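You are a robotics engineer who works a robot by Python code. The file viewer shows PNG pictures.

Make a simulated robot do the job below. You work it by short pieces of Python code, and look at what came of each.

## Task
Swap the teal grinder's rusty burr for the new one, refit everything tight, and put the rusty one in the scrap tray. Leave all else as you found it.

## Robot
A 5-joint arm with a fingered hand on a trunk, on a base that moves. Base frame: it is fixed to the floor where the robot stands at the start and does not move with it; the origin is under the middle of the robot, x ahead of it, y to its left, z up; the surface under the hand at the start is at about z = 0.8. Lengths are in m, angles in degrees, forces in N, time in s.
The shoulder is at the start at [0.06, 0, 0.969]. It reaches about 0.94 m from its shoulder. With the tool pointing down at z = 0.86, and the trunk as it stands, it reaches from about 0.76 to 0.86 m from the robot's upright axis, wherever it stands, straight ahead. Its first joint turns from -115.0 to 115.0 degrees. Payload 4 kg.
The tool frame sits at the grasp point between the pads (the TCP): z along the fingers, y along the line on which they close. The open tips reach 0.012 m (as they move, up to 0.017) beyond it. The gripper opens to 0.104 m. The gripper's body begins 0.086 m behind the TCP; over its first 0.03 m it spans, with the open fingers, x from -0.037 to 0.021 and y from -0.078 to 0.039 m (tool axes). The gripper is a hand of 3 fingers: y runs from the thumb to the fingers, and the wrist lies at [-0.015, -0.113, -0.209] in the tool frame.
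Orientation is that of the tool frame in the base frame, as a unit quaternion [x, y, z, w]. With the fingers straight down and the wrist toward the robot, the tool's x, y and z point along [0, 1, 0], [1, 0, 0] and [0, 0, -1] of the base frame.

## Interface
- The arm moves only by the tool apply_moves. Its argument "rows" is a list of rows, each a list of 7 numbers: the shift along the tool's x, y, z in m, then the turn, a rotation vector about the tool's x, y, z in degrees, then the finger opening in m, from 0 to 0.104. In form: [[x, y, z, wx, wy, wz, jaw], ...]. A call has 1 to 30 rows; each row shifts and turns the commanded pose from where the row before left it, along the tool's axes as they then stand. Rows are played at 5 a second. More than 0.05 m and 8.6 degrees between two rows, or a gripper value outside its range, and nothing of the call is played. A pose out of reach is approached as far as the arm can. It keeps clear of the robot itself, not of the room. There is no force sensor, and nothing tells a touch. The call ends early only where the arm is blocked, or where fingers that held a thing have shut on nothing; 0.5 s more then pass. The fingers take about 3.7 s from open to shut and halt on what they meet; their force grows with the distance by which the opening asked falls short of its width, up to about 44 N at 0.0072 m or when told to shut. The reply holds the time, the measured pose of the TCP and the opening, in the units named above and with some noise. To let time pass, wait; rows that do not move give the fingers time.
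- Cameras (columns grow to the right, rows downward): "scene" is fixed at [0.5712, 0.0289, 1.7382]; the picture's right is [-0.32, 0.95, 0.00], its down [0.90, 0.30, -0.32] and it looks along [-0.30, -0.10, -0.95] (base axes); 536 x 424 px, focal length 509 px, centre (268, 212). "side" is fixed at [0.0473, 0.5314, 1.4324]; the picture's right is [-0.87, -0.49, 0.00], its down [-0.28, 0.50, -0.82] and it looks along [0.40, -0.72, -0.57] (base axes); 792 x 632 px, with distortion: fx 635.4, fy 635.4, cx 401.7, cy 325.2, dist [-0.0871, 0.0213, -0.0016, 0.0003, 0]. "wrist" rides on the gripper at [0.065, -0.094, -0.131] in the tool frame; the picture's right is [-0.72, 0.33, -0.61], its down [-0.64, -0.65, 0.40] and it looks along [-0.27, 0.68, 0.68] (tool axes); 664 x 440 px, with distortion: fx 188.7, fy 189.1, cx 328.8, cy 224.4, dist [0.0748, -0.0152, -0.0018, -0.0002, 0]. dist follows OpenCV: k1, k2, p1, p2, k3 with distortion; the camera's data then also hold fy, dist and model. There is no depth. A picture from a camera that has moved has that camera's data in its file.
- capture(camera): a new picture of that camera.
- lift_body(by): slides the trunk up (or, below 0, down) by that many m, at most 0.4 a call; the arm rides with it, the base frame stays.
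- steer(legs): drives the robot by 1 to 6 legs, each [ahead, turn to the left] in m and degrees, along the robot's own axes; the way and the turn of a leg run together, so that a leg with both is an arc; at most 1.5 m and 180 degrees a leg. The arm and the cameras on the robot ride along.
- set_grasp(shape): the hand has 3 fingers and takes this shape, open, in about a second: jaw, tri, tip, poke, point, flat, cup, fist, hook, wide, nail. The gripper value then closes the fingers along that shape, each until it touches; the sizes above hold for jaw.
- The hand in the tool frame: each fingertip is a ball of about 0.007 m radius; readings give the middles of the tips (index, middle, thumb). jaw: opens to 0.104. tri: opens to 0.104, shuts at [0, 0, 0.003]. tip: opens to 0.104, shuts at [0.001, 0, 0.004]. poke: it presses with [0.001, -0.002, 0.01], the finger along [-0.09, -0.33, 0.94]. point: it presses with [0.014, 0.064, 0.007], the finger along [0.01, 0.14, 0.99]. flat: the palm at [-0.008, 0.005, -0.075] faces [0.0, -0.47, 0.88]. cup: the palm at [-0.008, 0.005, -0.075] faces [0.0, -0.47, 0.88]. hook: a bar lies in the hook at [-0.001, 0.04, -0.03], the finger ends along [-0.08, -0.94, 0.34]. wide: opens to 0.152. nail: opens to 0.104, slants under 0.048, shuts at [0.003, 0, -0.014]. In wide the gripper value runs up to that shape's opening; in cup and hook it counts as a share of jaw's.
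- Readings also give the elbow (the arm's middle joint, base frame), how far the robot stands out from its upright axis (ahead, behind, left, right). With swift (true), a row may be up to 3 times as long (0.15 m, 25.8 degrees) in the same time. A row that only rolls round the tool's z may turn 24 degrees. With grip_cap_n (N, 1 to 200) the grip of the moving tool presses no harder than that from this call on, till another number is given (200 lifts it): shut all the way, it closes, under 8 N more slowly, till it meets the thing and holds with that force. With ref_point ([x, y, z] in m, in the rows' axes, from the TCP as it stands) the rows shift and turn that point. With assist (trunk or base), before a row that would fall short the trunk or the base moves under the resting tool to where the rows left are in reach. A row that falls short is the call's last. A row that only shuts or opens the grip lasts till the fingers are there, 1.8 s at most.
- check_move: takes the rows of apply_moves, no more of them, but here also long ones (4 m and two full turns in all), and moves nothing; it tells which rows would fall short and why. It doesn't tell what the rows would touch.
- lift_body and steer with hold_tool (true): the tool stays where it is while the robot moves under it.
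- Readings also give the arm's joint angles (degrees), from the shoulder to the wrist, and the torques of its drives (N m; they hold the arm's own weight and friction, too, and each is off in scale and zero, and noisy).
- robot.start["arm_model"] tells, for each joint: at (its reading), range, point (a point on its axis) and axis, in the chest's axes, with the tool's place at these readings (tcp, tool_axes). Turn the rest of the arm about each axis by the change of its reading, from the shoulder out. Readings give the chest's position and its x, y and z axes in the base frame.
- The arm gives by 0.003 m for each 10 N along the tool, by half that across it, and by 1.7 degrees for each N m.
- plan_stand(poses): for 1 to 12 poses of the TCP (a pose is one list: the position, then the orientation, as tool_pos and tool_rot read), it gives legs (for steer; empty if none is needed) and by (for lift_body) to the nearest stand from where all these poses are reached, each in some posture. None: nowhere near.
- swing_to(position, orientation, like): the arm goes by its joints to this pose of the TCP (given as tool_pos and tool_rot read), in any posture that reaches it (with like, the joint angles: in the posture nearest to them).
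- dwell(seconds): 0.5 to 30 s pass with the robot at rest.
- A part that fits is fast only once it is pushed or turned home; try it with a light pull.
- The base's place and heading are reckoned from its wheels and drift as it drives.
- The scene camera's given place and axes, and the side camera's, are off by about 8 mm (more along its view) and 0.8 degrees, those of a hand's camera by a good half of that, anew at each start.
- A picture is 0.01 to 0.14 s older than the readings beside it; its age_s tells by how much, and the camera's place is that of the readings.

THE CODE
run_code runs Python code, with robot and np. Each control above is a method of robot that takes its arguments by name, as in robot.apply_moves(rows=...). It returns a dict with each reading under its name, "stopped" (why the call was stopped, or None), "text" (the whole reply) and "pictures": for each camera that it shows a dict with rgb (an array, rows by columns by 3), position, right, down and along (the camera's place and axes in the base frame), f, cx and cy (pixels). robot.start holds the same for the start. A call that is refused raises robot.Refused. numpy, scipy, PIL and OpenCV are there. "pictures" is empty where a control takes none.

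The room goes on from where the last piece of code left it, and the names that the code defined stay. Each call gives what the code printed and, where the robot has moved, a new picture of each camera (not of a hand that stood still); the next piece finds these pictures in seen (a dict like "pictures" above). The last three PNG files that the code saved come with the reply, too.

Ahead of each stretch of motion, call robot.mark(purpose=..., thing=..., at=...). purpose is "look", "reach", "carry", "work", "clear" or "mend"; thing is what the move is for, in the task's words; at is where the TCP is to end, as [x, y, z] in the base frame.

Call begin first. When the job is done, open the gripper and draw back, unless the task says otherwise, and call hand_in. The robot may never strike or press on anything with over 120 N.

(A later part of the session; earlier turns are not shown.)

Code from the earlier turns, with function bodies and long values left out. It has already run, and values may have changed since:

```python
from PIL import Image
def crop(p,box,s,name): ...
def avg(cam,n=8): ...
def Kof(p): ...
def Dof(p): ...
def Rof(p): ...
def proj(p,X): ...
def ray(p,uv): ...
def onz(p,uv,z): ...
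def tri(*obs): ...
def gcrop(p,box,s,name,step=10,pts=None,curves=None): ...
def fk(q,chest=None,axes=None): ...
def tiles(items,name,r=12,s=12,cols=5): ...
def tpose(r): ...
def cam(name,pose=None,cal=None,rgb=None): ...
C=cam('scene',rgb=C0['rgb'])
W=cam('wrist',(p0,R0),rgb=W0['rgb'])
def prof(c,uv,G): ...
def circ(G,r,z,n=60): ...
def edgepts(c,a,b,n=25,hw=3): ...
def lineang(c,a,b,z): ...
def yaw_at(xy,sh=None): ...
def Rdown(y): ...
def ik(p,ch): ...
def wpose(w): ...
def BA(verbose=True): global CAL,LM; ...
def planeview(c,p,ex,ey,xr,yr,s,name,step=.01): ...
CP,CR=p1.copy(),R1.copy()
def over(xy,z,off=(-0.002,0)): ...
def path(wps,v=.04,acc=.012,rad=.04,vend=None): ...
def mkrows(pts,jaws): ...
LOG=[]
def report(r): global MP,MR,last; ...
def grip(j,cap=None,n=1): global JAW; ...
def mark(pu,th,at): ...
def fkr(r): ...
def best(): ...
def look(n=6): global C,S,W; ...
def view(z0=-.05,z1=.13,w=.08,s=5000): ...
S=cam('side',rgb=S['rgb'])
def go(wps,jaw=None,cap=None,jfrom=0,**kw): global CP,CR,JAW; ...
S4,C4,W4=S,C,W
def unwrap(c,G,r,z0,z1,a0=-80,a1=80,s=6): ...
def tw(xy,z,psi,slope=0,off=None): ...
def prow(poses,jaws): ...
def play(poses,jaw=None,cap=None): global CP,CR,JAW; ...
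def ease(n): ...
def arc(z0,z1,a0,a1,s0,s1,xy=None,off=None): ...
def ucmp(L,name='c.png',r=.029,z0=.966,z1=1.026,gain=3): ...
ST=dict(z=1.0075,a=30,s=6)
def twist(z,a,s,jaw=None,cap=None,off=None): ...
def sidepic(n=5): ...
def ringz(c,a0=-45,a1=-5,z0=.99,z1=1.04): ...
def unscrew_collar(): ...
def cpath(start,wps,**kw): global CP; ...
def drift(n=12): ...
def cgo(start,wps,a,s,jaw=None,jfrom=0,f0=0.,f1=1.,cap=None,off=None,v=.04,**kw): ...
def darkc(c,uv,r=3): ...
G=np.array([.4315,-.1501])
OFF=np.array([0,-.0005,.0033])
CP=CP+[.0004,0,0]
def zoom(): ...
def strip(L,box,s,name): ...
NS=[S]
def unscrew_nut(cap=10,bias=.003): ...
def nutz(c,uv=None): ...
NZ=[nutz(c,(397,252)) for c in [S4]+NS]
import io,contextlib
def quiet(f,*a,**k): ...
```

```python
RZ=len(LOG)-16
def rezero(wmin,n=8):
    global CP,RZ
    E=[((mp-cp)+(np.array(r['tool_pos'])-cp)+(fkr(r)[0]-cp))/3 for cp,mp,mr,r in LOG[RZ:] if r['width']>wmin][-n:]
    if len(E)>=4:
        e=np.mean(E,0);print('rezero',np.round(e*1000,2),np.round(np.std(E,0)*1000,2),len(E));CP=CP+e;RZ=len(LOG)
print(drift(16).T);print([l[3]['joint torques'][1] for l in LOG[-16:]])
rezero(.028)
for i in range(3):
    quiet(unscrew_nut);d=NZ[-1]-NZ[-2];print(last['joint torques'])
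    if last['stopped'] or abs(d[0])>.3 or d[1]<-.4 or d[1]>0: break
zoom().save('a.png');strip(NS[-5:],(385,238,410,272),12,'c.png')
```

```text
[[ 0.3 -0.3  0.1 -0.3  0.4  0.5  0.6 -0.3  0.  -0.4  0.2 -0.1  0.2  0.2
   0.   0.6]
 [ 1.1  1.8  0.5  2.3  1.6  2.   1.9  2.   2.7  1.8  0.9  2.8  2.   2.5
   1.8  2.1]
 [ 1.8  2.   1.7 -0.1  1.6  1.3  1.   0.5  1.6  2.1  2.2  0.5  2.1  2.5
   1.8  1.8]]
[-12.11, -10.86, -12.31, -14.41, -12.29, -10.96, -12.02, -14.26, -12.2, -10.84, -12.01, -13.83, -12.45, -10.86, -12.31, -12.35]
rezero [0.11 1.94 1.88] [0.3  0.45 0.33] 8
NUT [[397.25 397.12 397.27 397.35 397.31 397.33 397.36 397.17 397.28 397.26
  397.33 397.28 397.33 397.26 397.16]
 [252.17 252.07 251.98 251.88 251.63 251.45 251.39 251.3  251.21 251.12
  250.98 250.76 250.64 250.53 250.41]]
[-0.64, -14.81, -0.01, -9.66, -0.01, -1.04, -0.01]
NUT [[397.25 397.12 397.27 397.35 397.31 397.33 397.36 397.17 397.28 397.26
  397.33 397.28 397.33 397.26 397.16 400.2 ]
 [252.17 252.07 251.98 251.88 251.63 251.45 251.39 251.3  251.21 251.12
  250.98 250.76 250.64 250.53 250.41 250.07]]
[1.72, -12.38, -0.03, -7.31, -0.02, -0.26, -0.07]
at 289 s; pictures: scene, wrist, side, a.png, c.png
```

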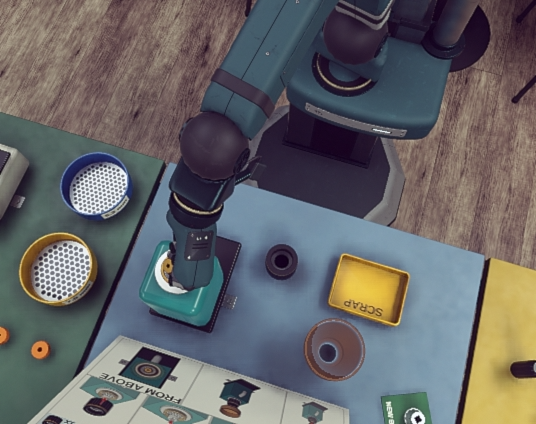

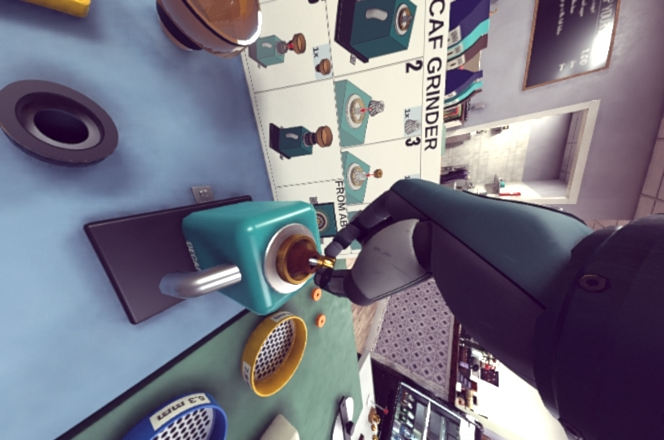

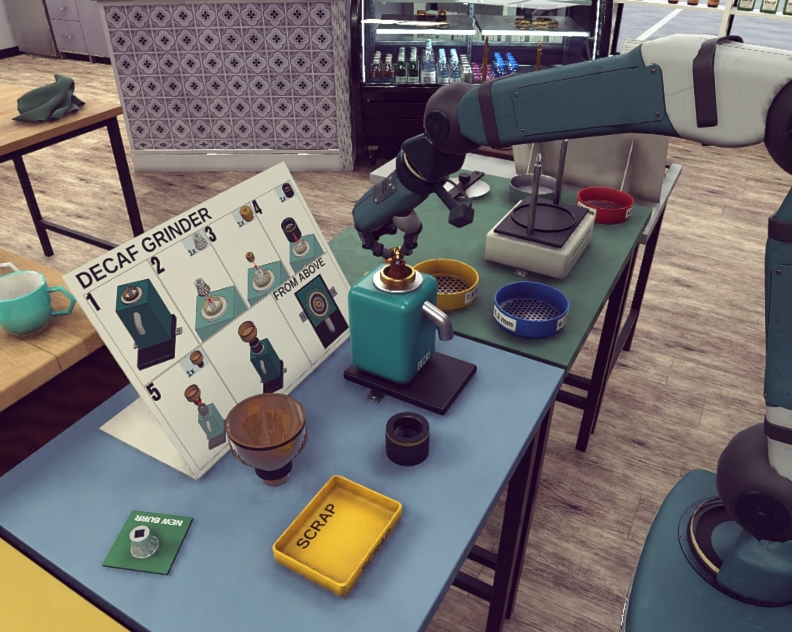

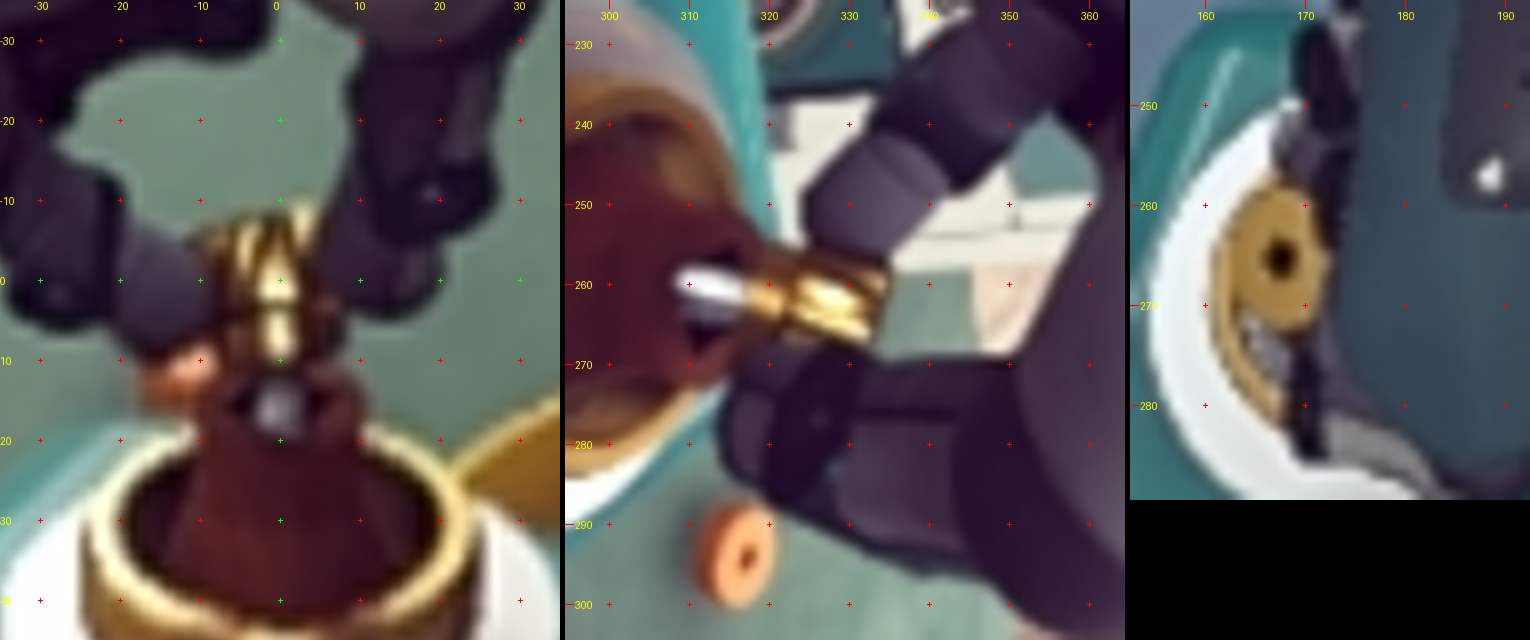

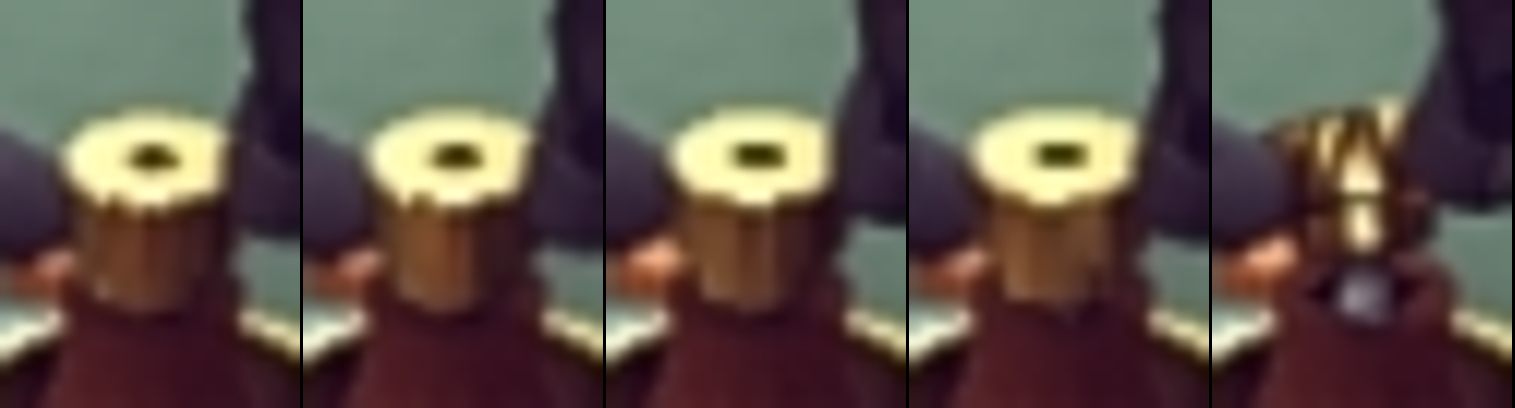

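```python
print(last['fingertips'],last['width'])
p,R=best();f=p+np.array(last['fingertips'])@R.T;print(f)
top,e=tri((C,(167.6,265.4)),(S,(396.4,248.3)),(W,(334.3,263.5)));print(top,e)
def cyl(c,ax,r,n=40):
    ax=ax/np.linalg.norm(ax);u=np.cross(ax,[1,0,0]);u/=np.linalg.norm(u);v=np.cross(ax,u);a=np.linspace(0,2*np.pi,n)[:,None];return c+r*(np.cos(a)*u+np.sin(a)*v)
def nutover(top,ax,name):
    ax=np.array(ax)/np.linalg.norm(ax);cs=[cyl(top,ax,.0103),cyl(top-.009*ax,ax,.0103),cyl(top-.014*ax,ax,.0085)]
    p,R=best();f=(p+np.array(last['fingertips'])@R.T)[[0,2]];ims=[]
    for c,r in ((S,20),(W,28),(C,20)):
        u,v=np.round(proj(c,top-.007*ax)[0]).astype(int);ims.append(gcrop(c,(u-r,v-r,u+r,v+r),260/r,'/tmp/t.jpg',curves=[proj(c,x) for x in cs],pts=proj(c,f)))
    out=Image.new('RGB',(1570,520))
    for i,im in enumerate(ims): out.paste(im,(i*523,0))
    out.save(name)
nutover(top,[.4,-.32,.86],'a.png')
```

```text
[[0.0006, 0.0126, 0.0025], [-0.0087, -0.0025, -0.06], [-0.0008, -0.0144, 0.0018]] 0.017
[[ 0.4438 -0.1424  1.0101]
 [ 0.4315 -0.1254  1.0716]
 [ 0.4201 -0.154   1.0161]]
[ 0.4372 -0.1541  1.015 ] [array([1.3, 0.5]), array([-1.4, -0.8]), array([-1.3,  3.2])]
at 289 s; pictures: a.png
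```

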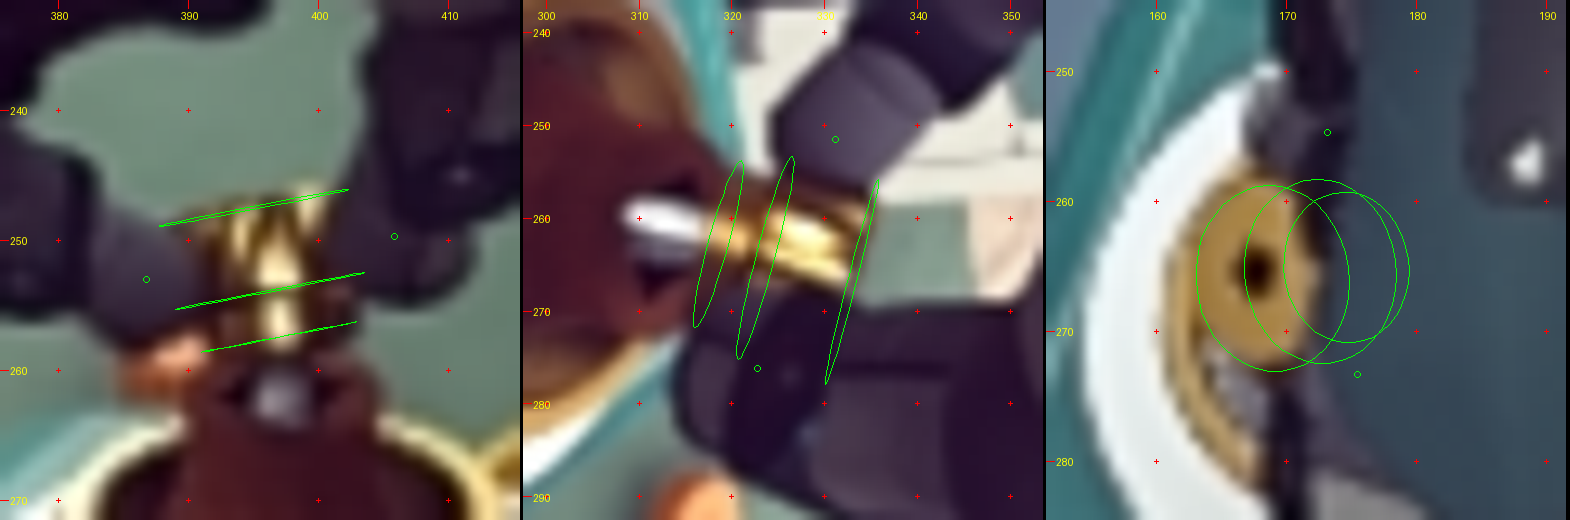

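```python
mark('mend',"teal grinder's burr nut",CP+[-.0034,.0042,-.004])
play([(CP+np.array([-.0019,.0024,-.0015])*t,CR) for t in (.33,.67,1)])
zoom().save('a.png')
```

```text
t 290.2 cmd [ 0.4299 -0.1459  1.0119] cam-cmd [2.1 0.5 1.4] tp-cmd [0.9 0.5 0.7] rot [-0.1   0.36 -0.1 ] w 0.0166 tq [  0.84 -11.95  -6.31  -0.13   0.01] trunk -0.482 
  fk-cmd [0.9 0.7 2. ] [[0.0006, 0.0126, 0.0025], [-0.0087, -0.0025, -0.06], [-0.0008, -0.0144, 0.0018]]
at 290 s; pictures: scene, wrist, side, a.png
```

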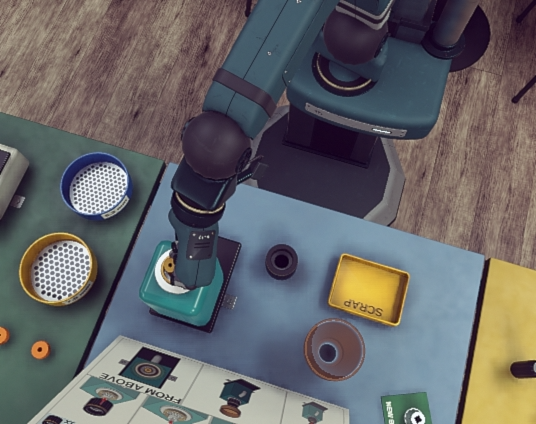

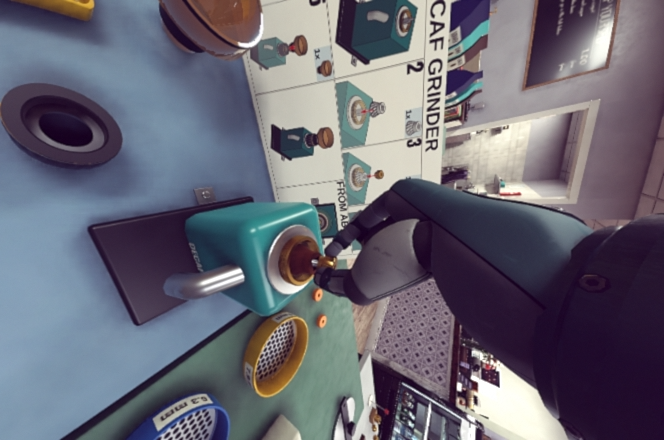

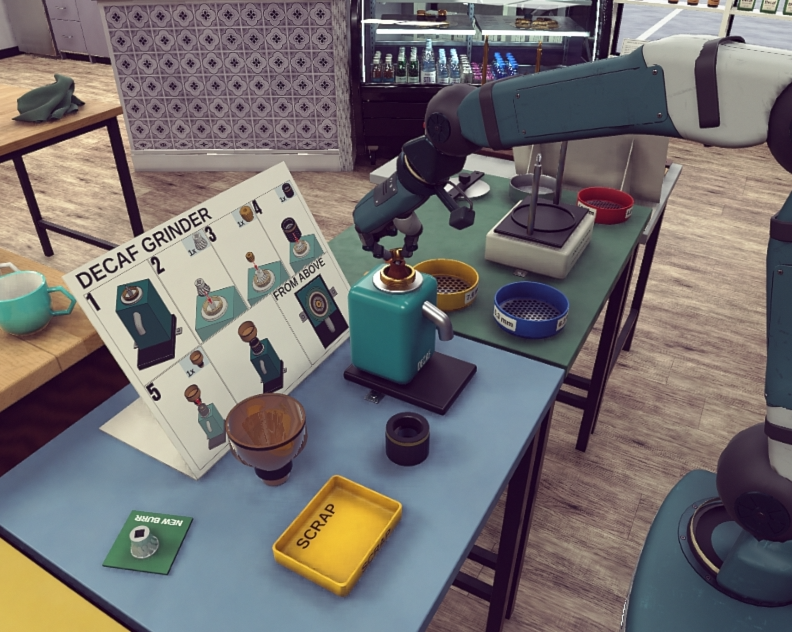

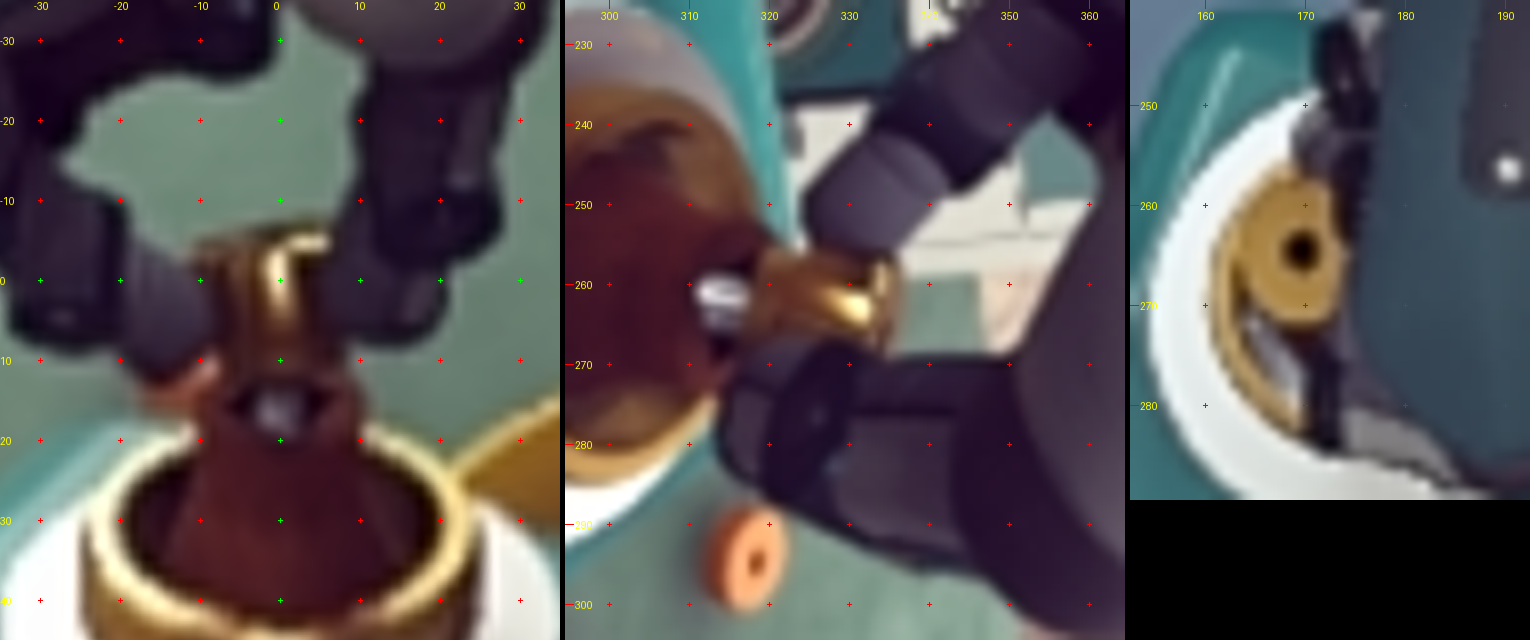

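```python
play([(CP+np.array([-.0018,.0024,-.0008])*t,CR) for t in (.33,.67,1)])
zoom().save('a.png')
```

```text
t 291.3 cmd [ 0.4281 -0.1435  1.0111] cam-cmd [ 0.3  1.1 -0.5] tp-cmd [0.1 1.1 0.5] rot [-0.13  0.41 -0.1 ] w 0.0163 tq [  0.06 -12.39  -6.81  -0.12   0.06] trunk -0.482 
  fk-cmd [0.1 1.9 0.9] [[0.0006, 0.0126, 0.0025], [-0.0087, -0.0025, -0.06], [0.0012, -0.0143, 0.0013]]
at 291 s; pictures: scene, wrist, side, a.png
```

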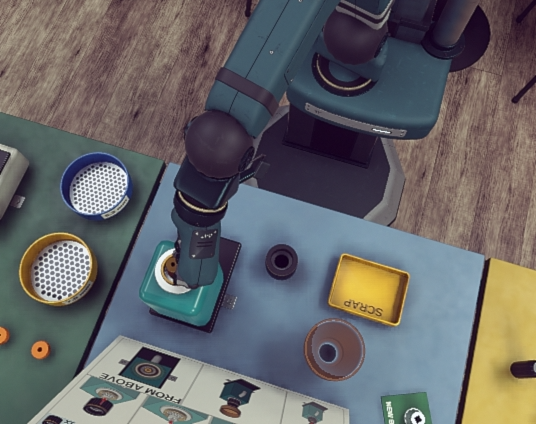

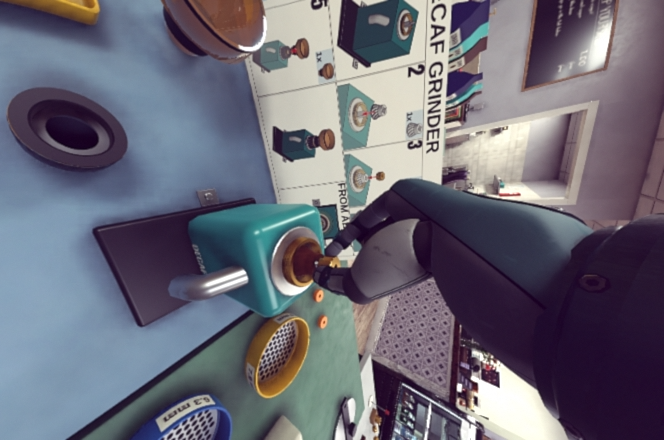

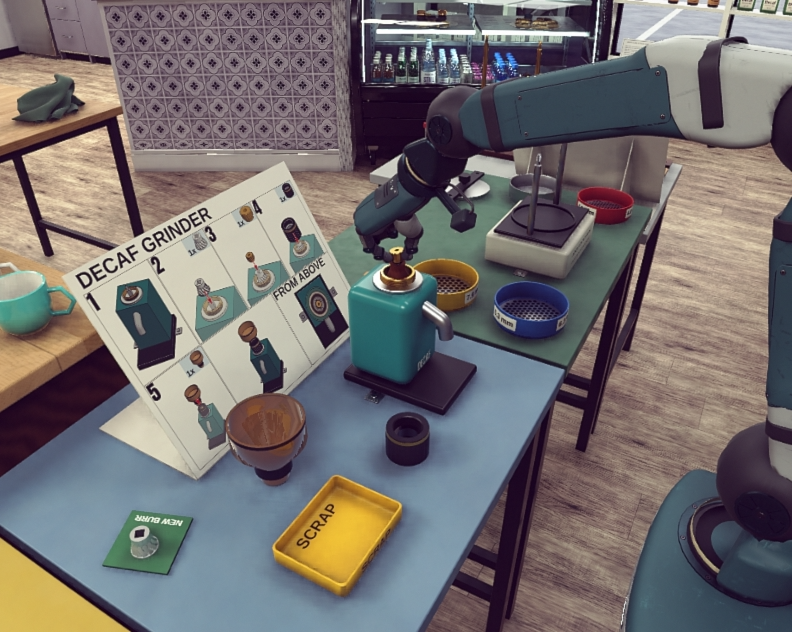

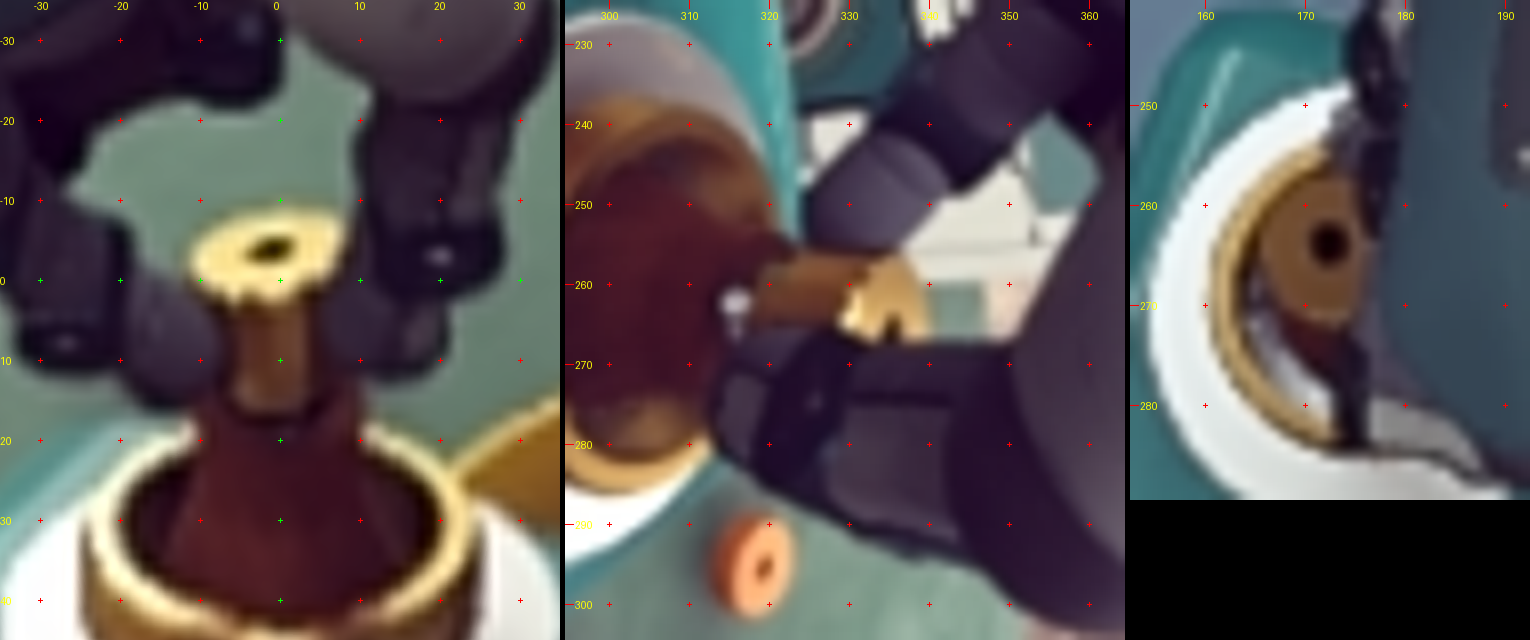

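```python
mark('mend',"teal grinder's burr nut",over(G,1.03))
grip(.034)
zoom().save('a.png');print(nutz(S,(397.2,250.3)))
```

```text
t 292.6 cmd [ 0.4281 -0.1435  1.0111] cam-cmd [-0.1  1.8  2.5] tp-cmd [-0.3  1.4  0.5] rot [-0.12  0.35 -0.11] w 0.0341 tq [ -0.05 -11.89  -7.56  -0.43   0.01] trunk -0.482 
[[-0.0003, 0.024, 0.0038], [-0.0087, -0.0039, -0.0492], [-0.0005, -0.0245, 0.0033]]
[397.01 250.4 ]
at 293 s; pictures: scene, wrist, side, a.png
```

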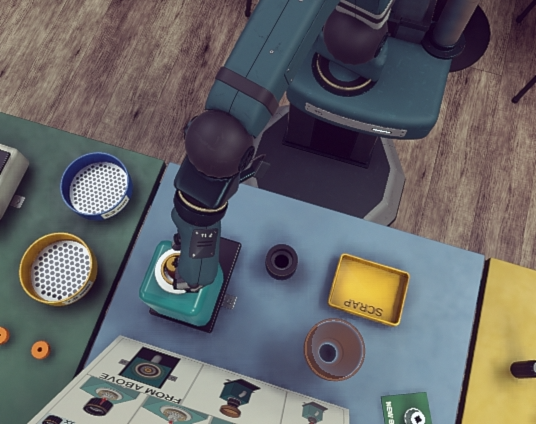

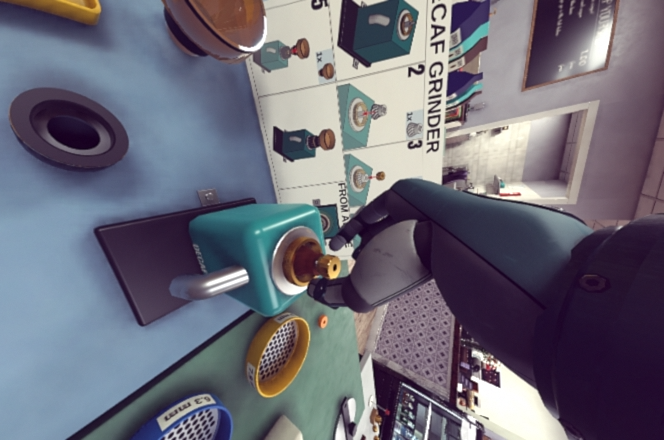

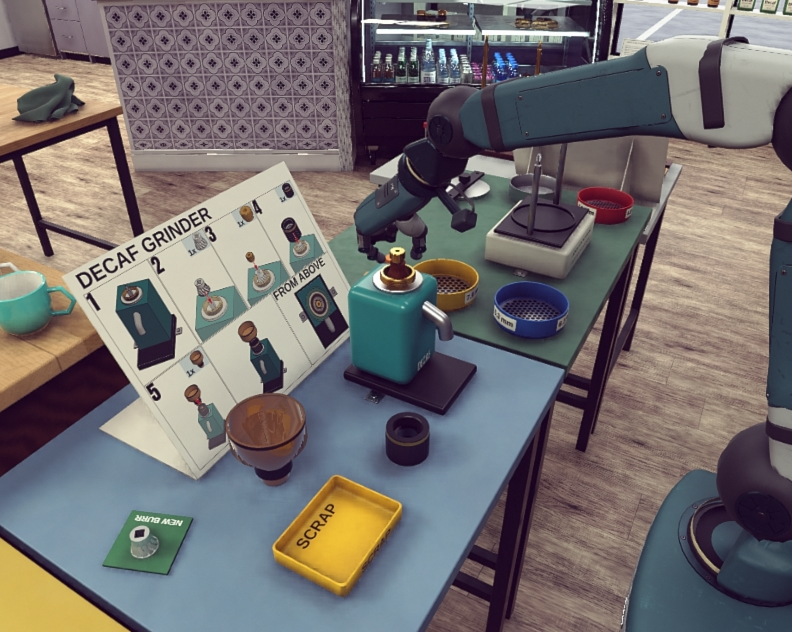

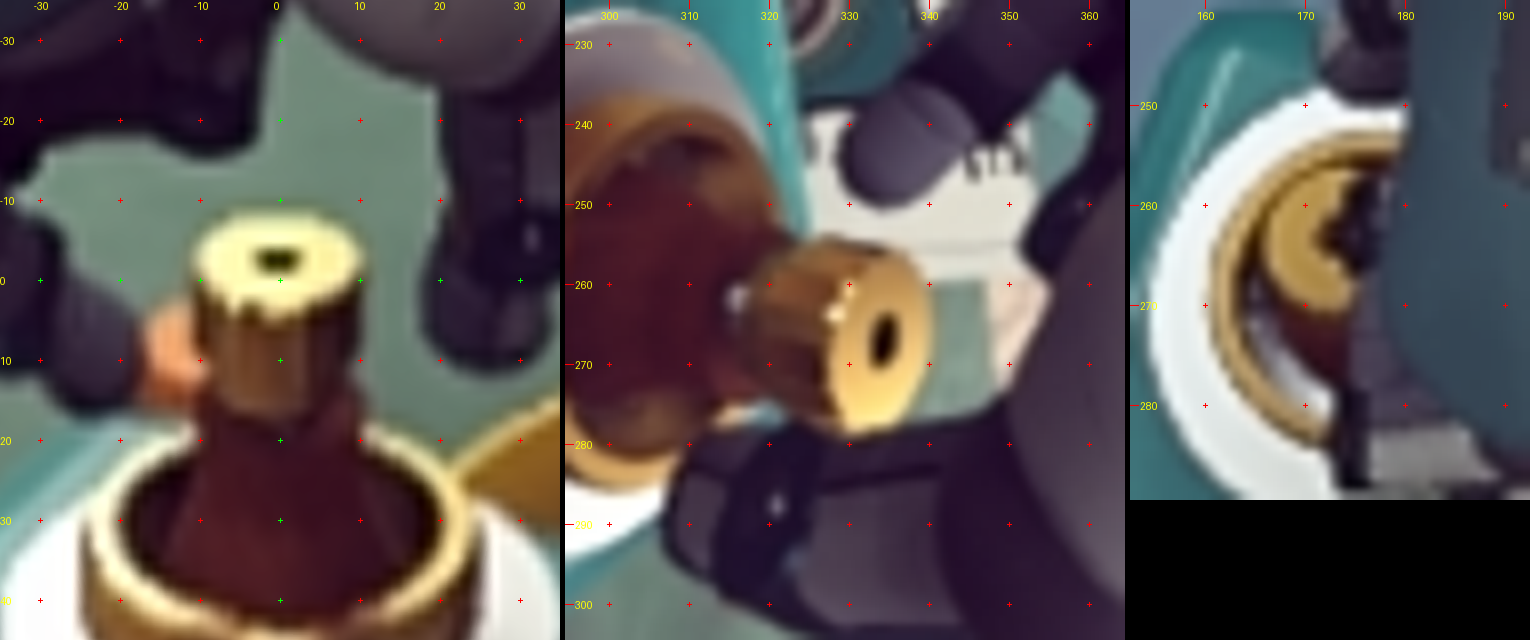

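```python
c0=CP+CR@OFF;RZ=len(LOG)-1
mark('reach',"teal grinder's burr nut",over(G,1.0128))
ST.update(z=c0[2]+OFF[2],a=42,s=10)
n=9;ps=[tw(c0[:2]+(G-c0[:2])*min(1,2*t),ST['z']+(1.03-ST['z'])*t,42*(1-t),10*(1-t)) for t in ease(n)]
play(ps);ST.update(z=1.03,a=0,s=0)
r=robot.set_grasp(shape='jaw');JAW=.104;report(r)
OFF=np.array([-.002,0,.0035])
E=np.mean(drift(3),0)/1000;print(E);CP=CP+E;RZ=len(LOG)
go([over(G,1.0128)],jaw=.032,v=.0016)
zoom().save('a.png')
```

```text
t 294.9 cmd [ 0.432  -0.1503  1.03  ] cam-cmd [0.3 0.7 0.9] tp-cmd [1.2 2.  1. ] rot [-0.02 -0.01 -0.25] w 0.0341 tq [  0.67 -11.73  -7.26  -0.52   0.04] trunk -0.482 
  fk-cmd [0.2 1.5 1.1] [[-0.0003, 0.024, 0.0038], [-0.0083, -0.0043, -0.0482], [-0.0005, -0.0245, 0.0033]]
t 295.8 cmd [ 0.432  -0.1503  1.03  ] cam-cmd [0.3 0.4 0.7] tp-cmd [1.2 1.8 0.6] rot [-0.04 -0.   -0.22] w 0.1007 tq [  0.15 -12.44  -7.61  -0.53   0.02] trunk -0.482 
[0.0004 0.0013 0.001 ]
t 298.5 cmd [ 0.4321 -0.1482  1.0128] cam-cmd [ 0.4 -0.2 -0.4] tp-cmd [0.8 0.6 0.5] rot [ 0.2   0.01 -0.11] w 0.0314 tq [  0.12 -12.19  -7.41  -0.52   0.03] trunk -0.482 
  fk-cmd [0.6 0.3 0.1] [[0.006, 0.0226, 0.0039], [-0.0116, 0.0231, 0.0041], [-0.0006, -0.0238, 0.003]]
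at 299 s; pictures: scene, wrist, side, a.png
```

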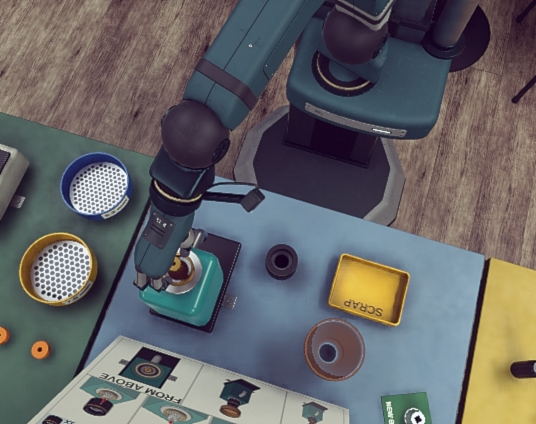

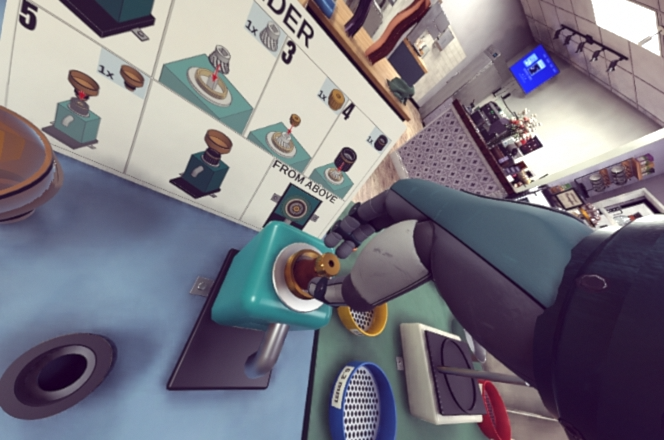

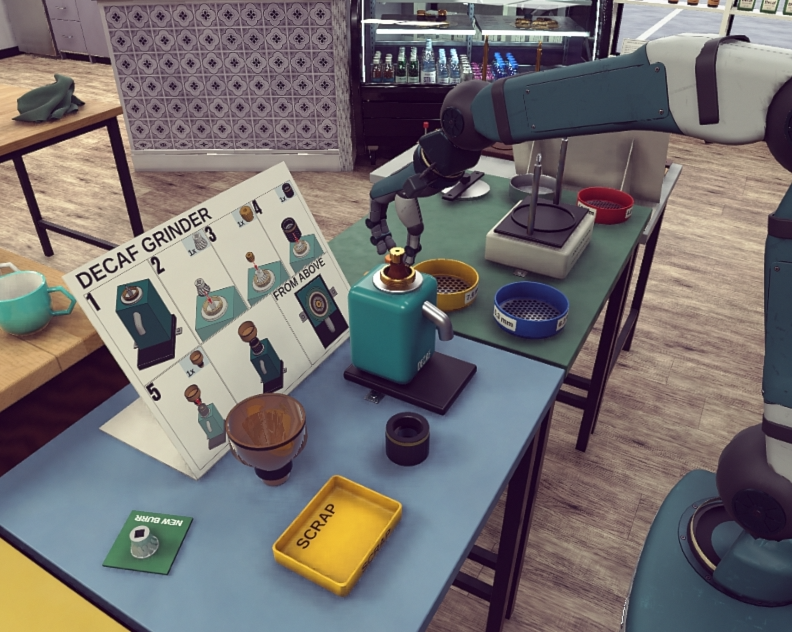

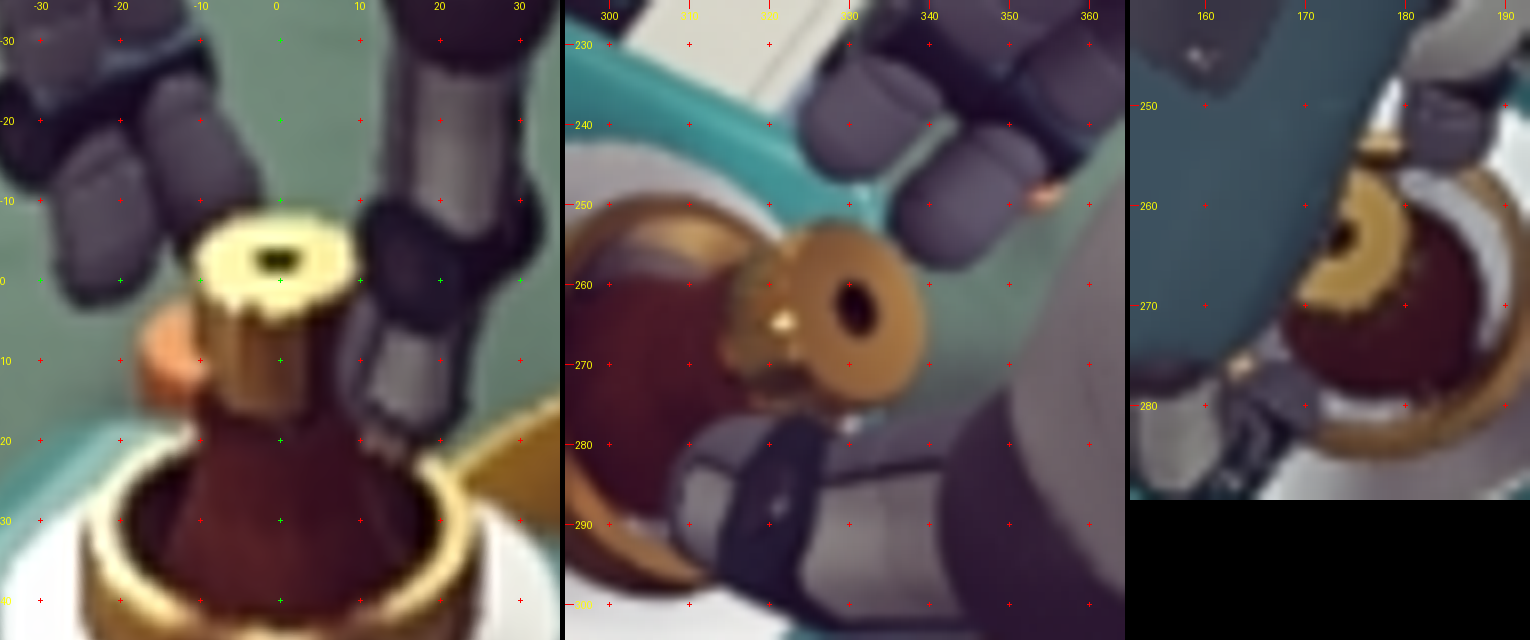

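```python
TN=CP.copy();WN0=W
grip(.008,cap=10);zoom().save('a.png');WN1=W;SN1=S;PN1=best()
mark('carry',"teal grinder's burr nut",TN+[0,0,.006])
go([TN+[0,0,.006]],v=.003);zoom().save('b.png')
```

```text
t 299.6 cmd [ 0.4321 -0.1482  1.0128] cam-cmd [-0.1  0.3 -0.5] tp-cmd [0.3 1.1 0.6] rot [ 0.22  0.02 -0.11] w 0.0173 tq [  0.62 -12.77  -8.31  -0.88   0.02] trunk -0.482 
[[0.0062, 0.0127, 0.0026], [-0.0104, 0.013, 0.0035], [0.0002, -0.0162, 0.003]]
t 300.4 cmd [ 0.4321 -0.1482  1.0188] cam-cmd [0.3 0.3 0.8] tp-cmd [ 0.5 -0.4  1.5] rot [ 0.01 -0.06 -0.16] w 0.0161 tq [  0.29 -12.54  -7.85  -0.47  -0.01] trunk -0.482 
  fk-cmd [ 0.3  0.4 -0.4] [[0.0058, 0.0132, 0.0044], [-0.0113, 0.0143, 0.0045], [0.0004, -0.0152, 0.0015]]
at 300 s; pictures: scene, wrist, side, a.png, b.png
```

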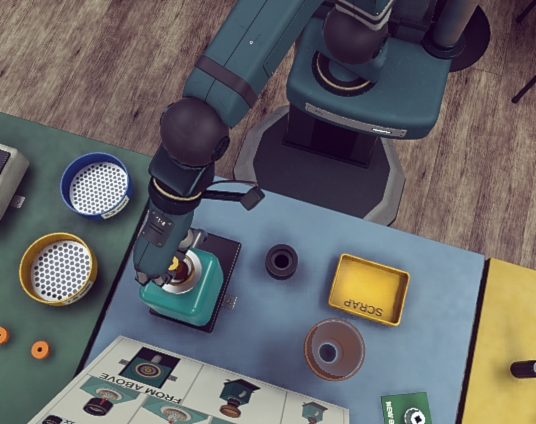

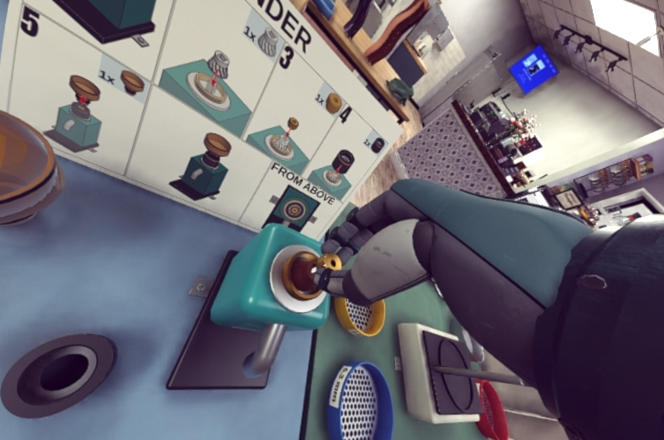

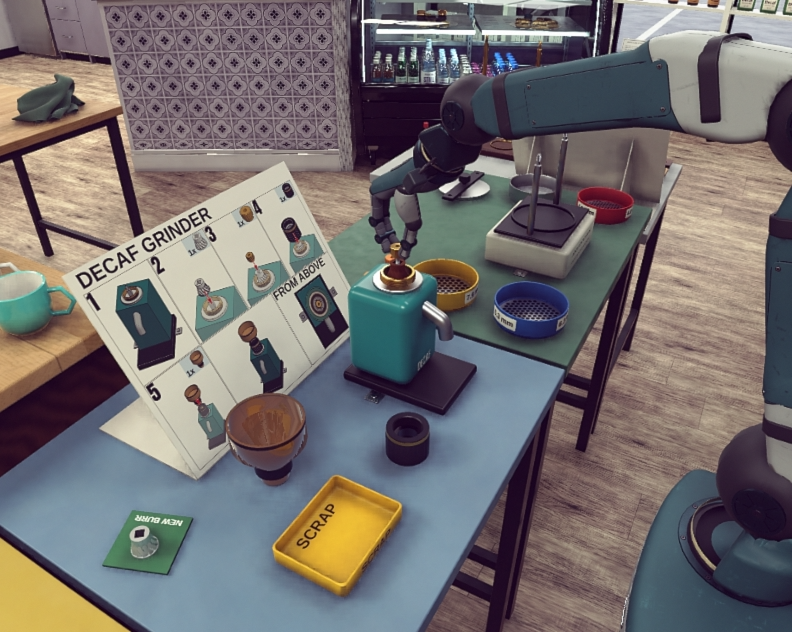

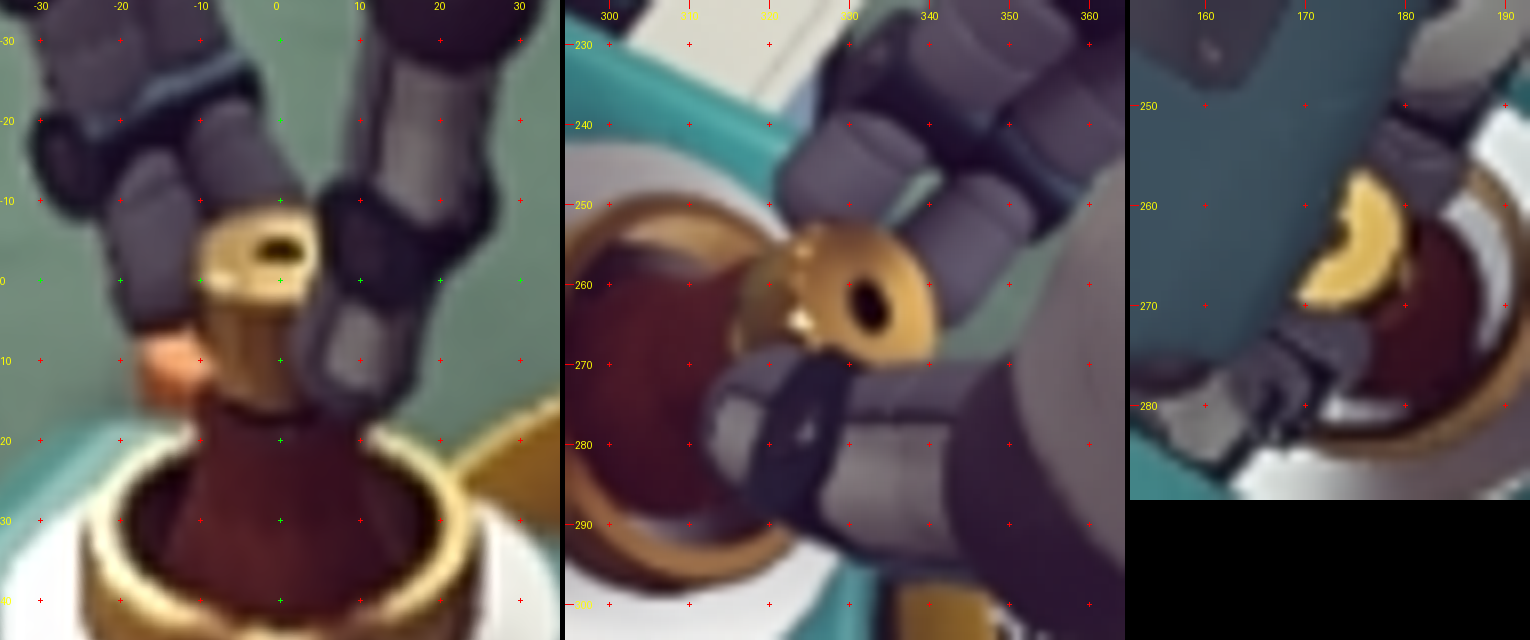

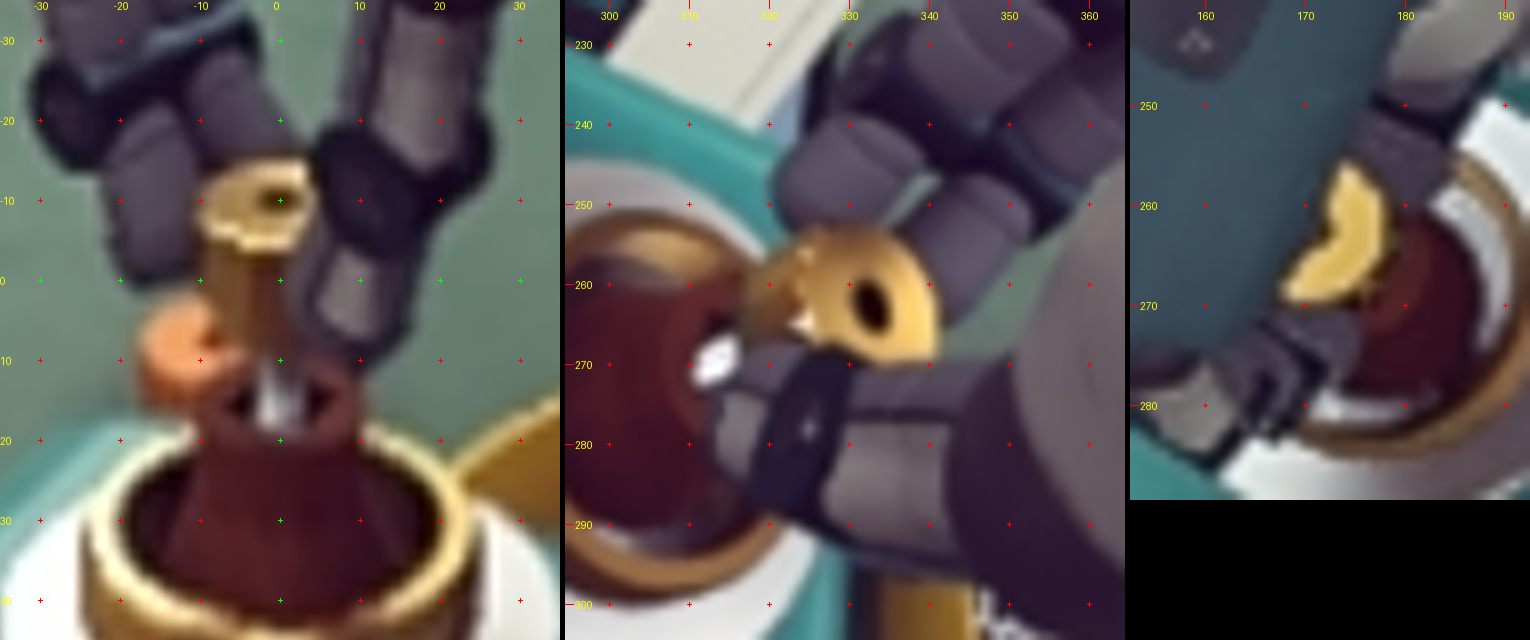

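```python
WN2=W
PN=np.array([.455,-.015]);TNP=over(PN,.8125)
mark('carry',"teal grinder's burr nut",TNP)
go([over(G,1.04),over(PN,1.04),TNP],rad=.05,vend=.004)
view(z0=-.05,z1=.04,w=.05,s=8000);S6,C6=S,C
planeview(C,[*G,.9973],np.array([0,-1.,0]),np.array([-1.,0,0]),(-.028,.028),(-.028,.028),14000,'c.png')
```

```text
t 304.1 cmd [ 0.4551 -0.013   0.8125] cam-cmd [ 0.9 -0.   1.5] tp-cmd [-1.1  0.7  0.9] rot [0.12 0.06 0.12] w 0.0165 tq [  0.18 -14.27  -4.81  -0.39   0.02] trunk -0.482 
  fk-cmd [-0.1  0.3  0.3] [[0.0058, 0.0132, 0.0044], [-0.011, 0.0137, 0.0027], [0.0004, -0.0152, 0.0015]]
at 304 s; pictures: scene, wrist, side, a.png, b.png, c.png
```

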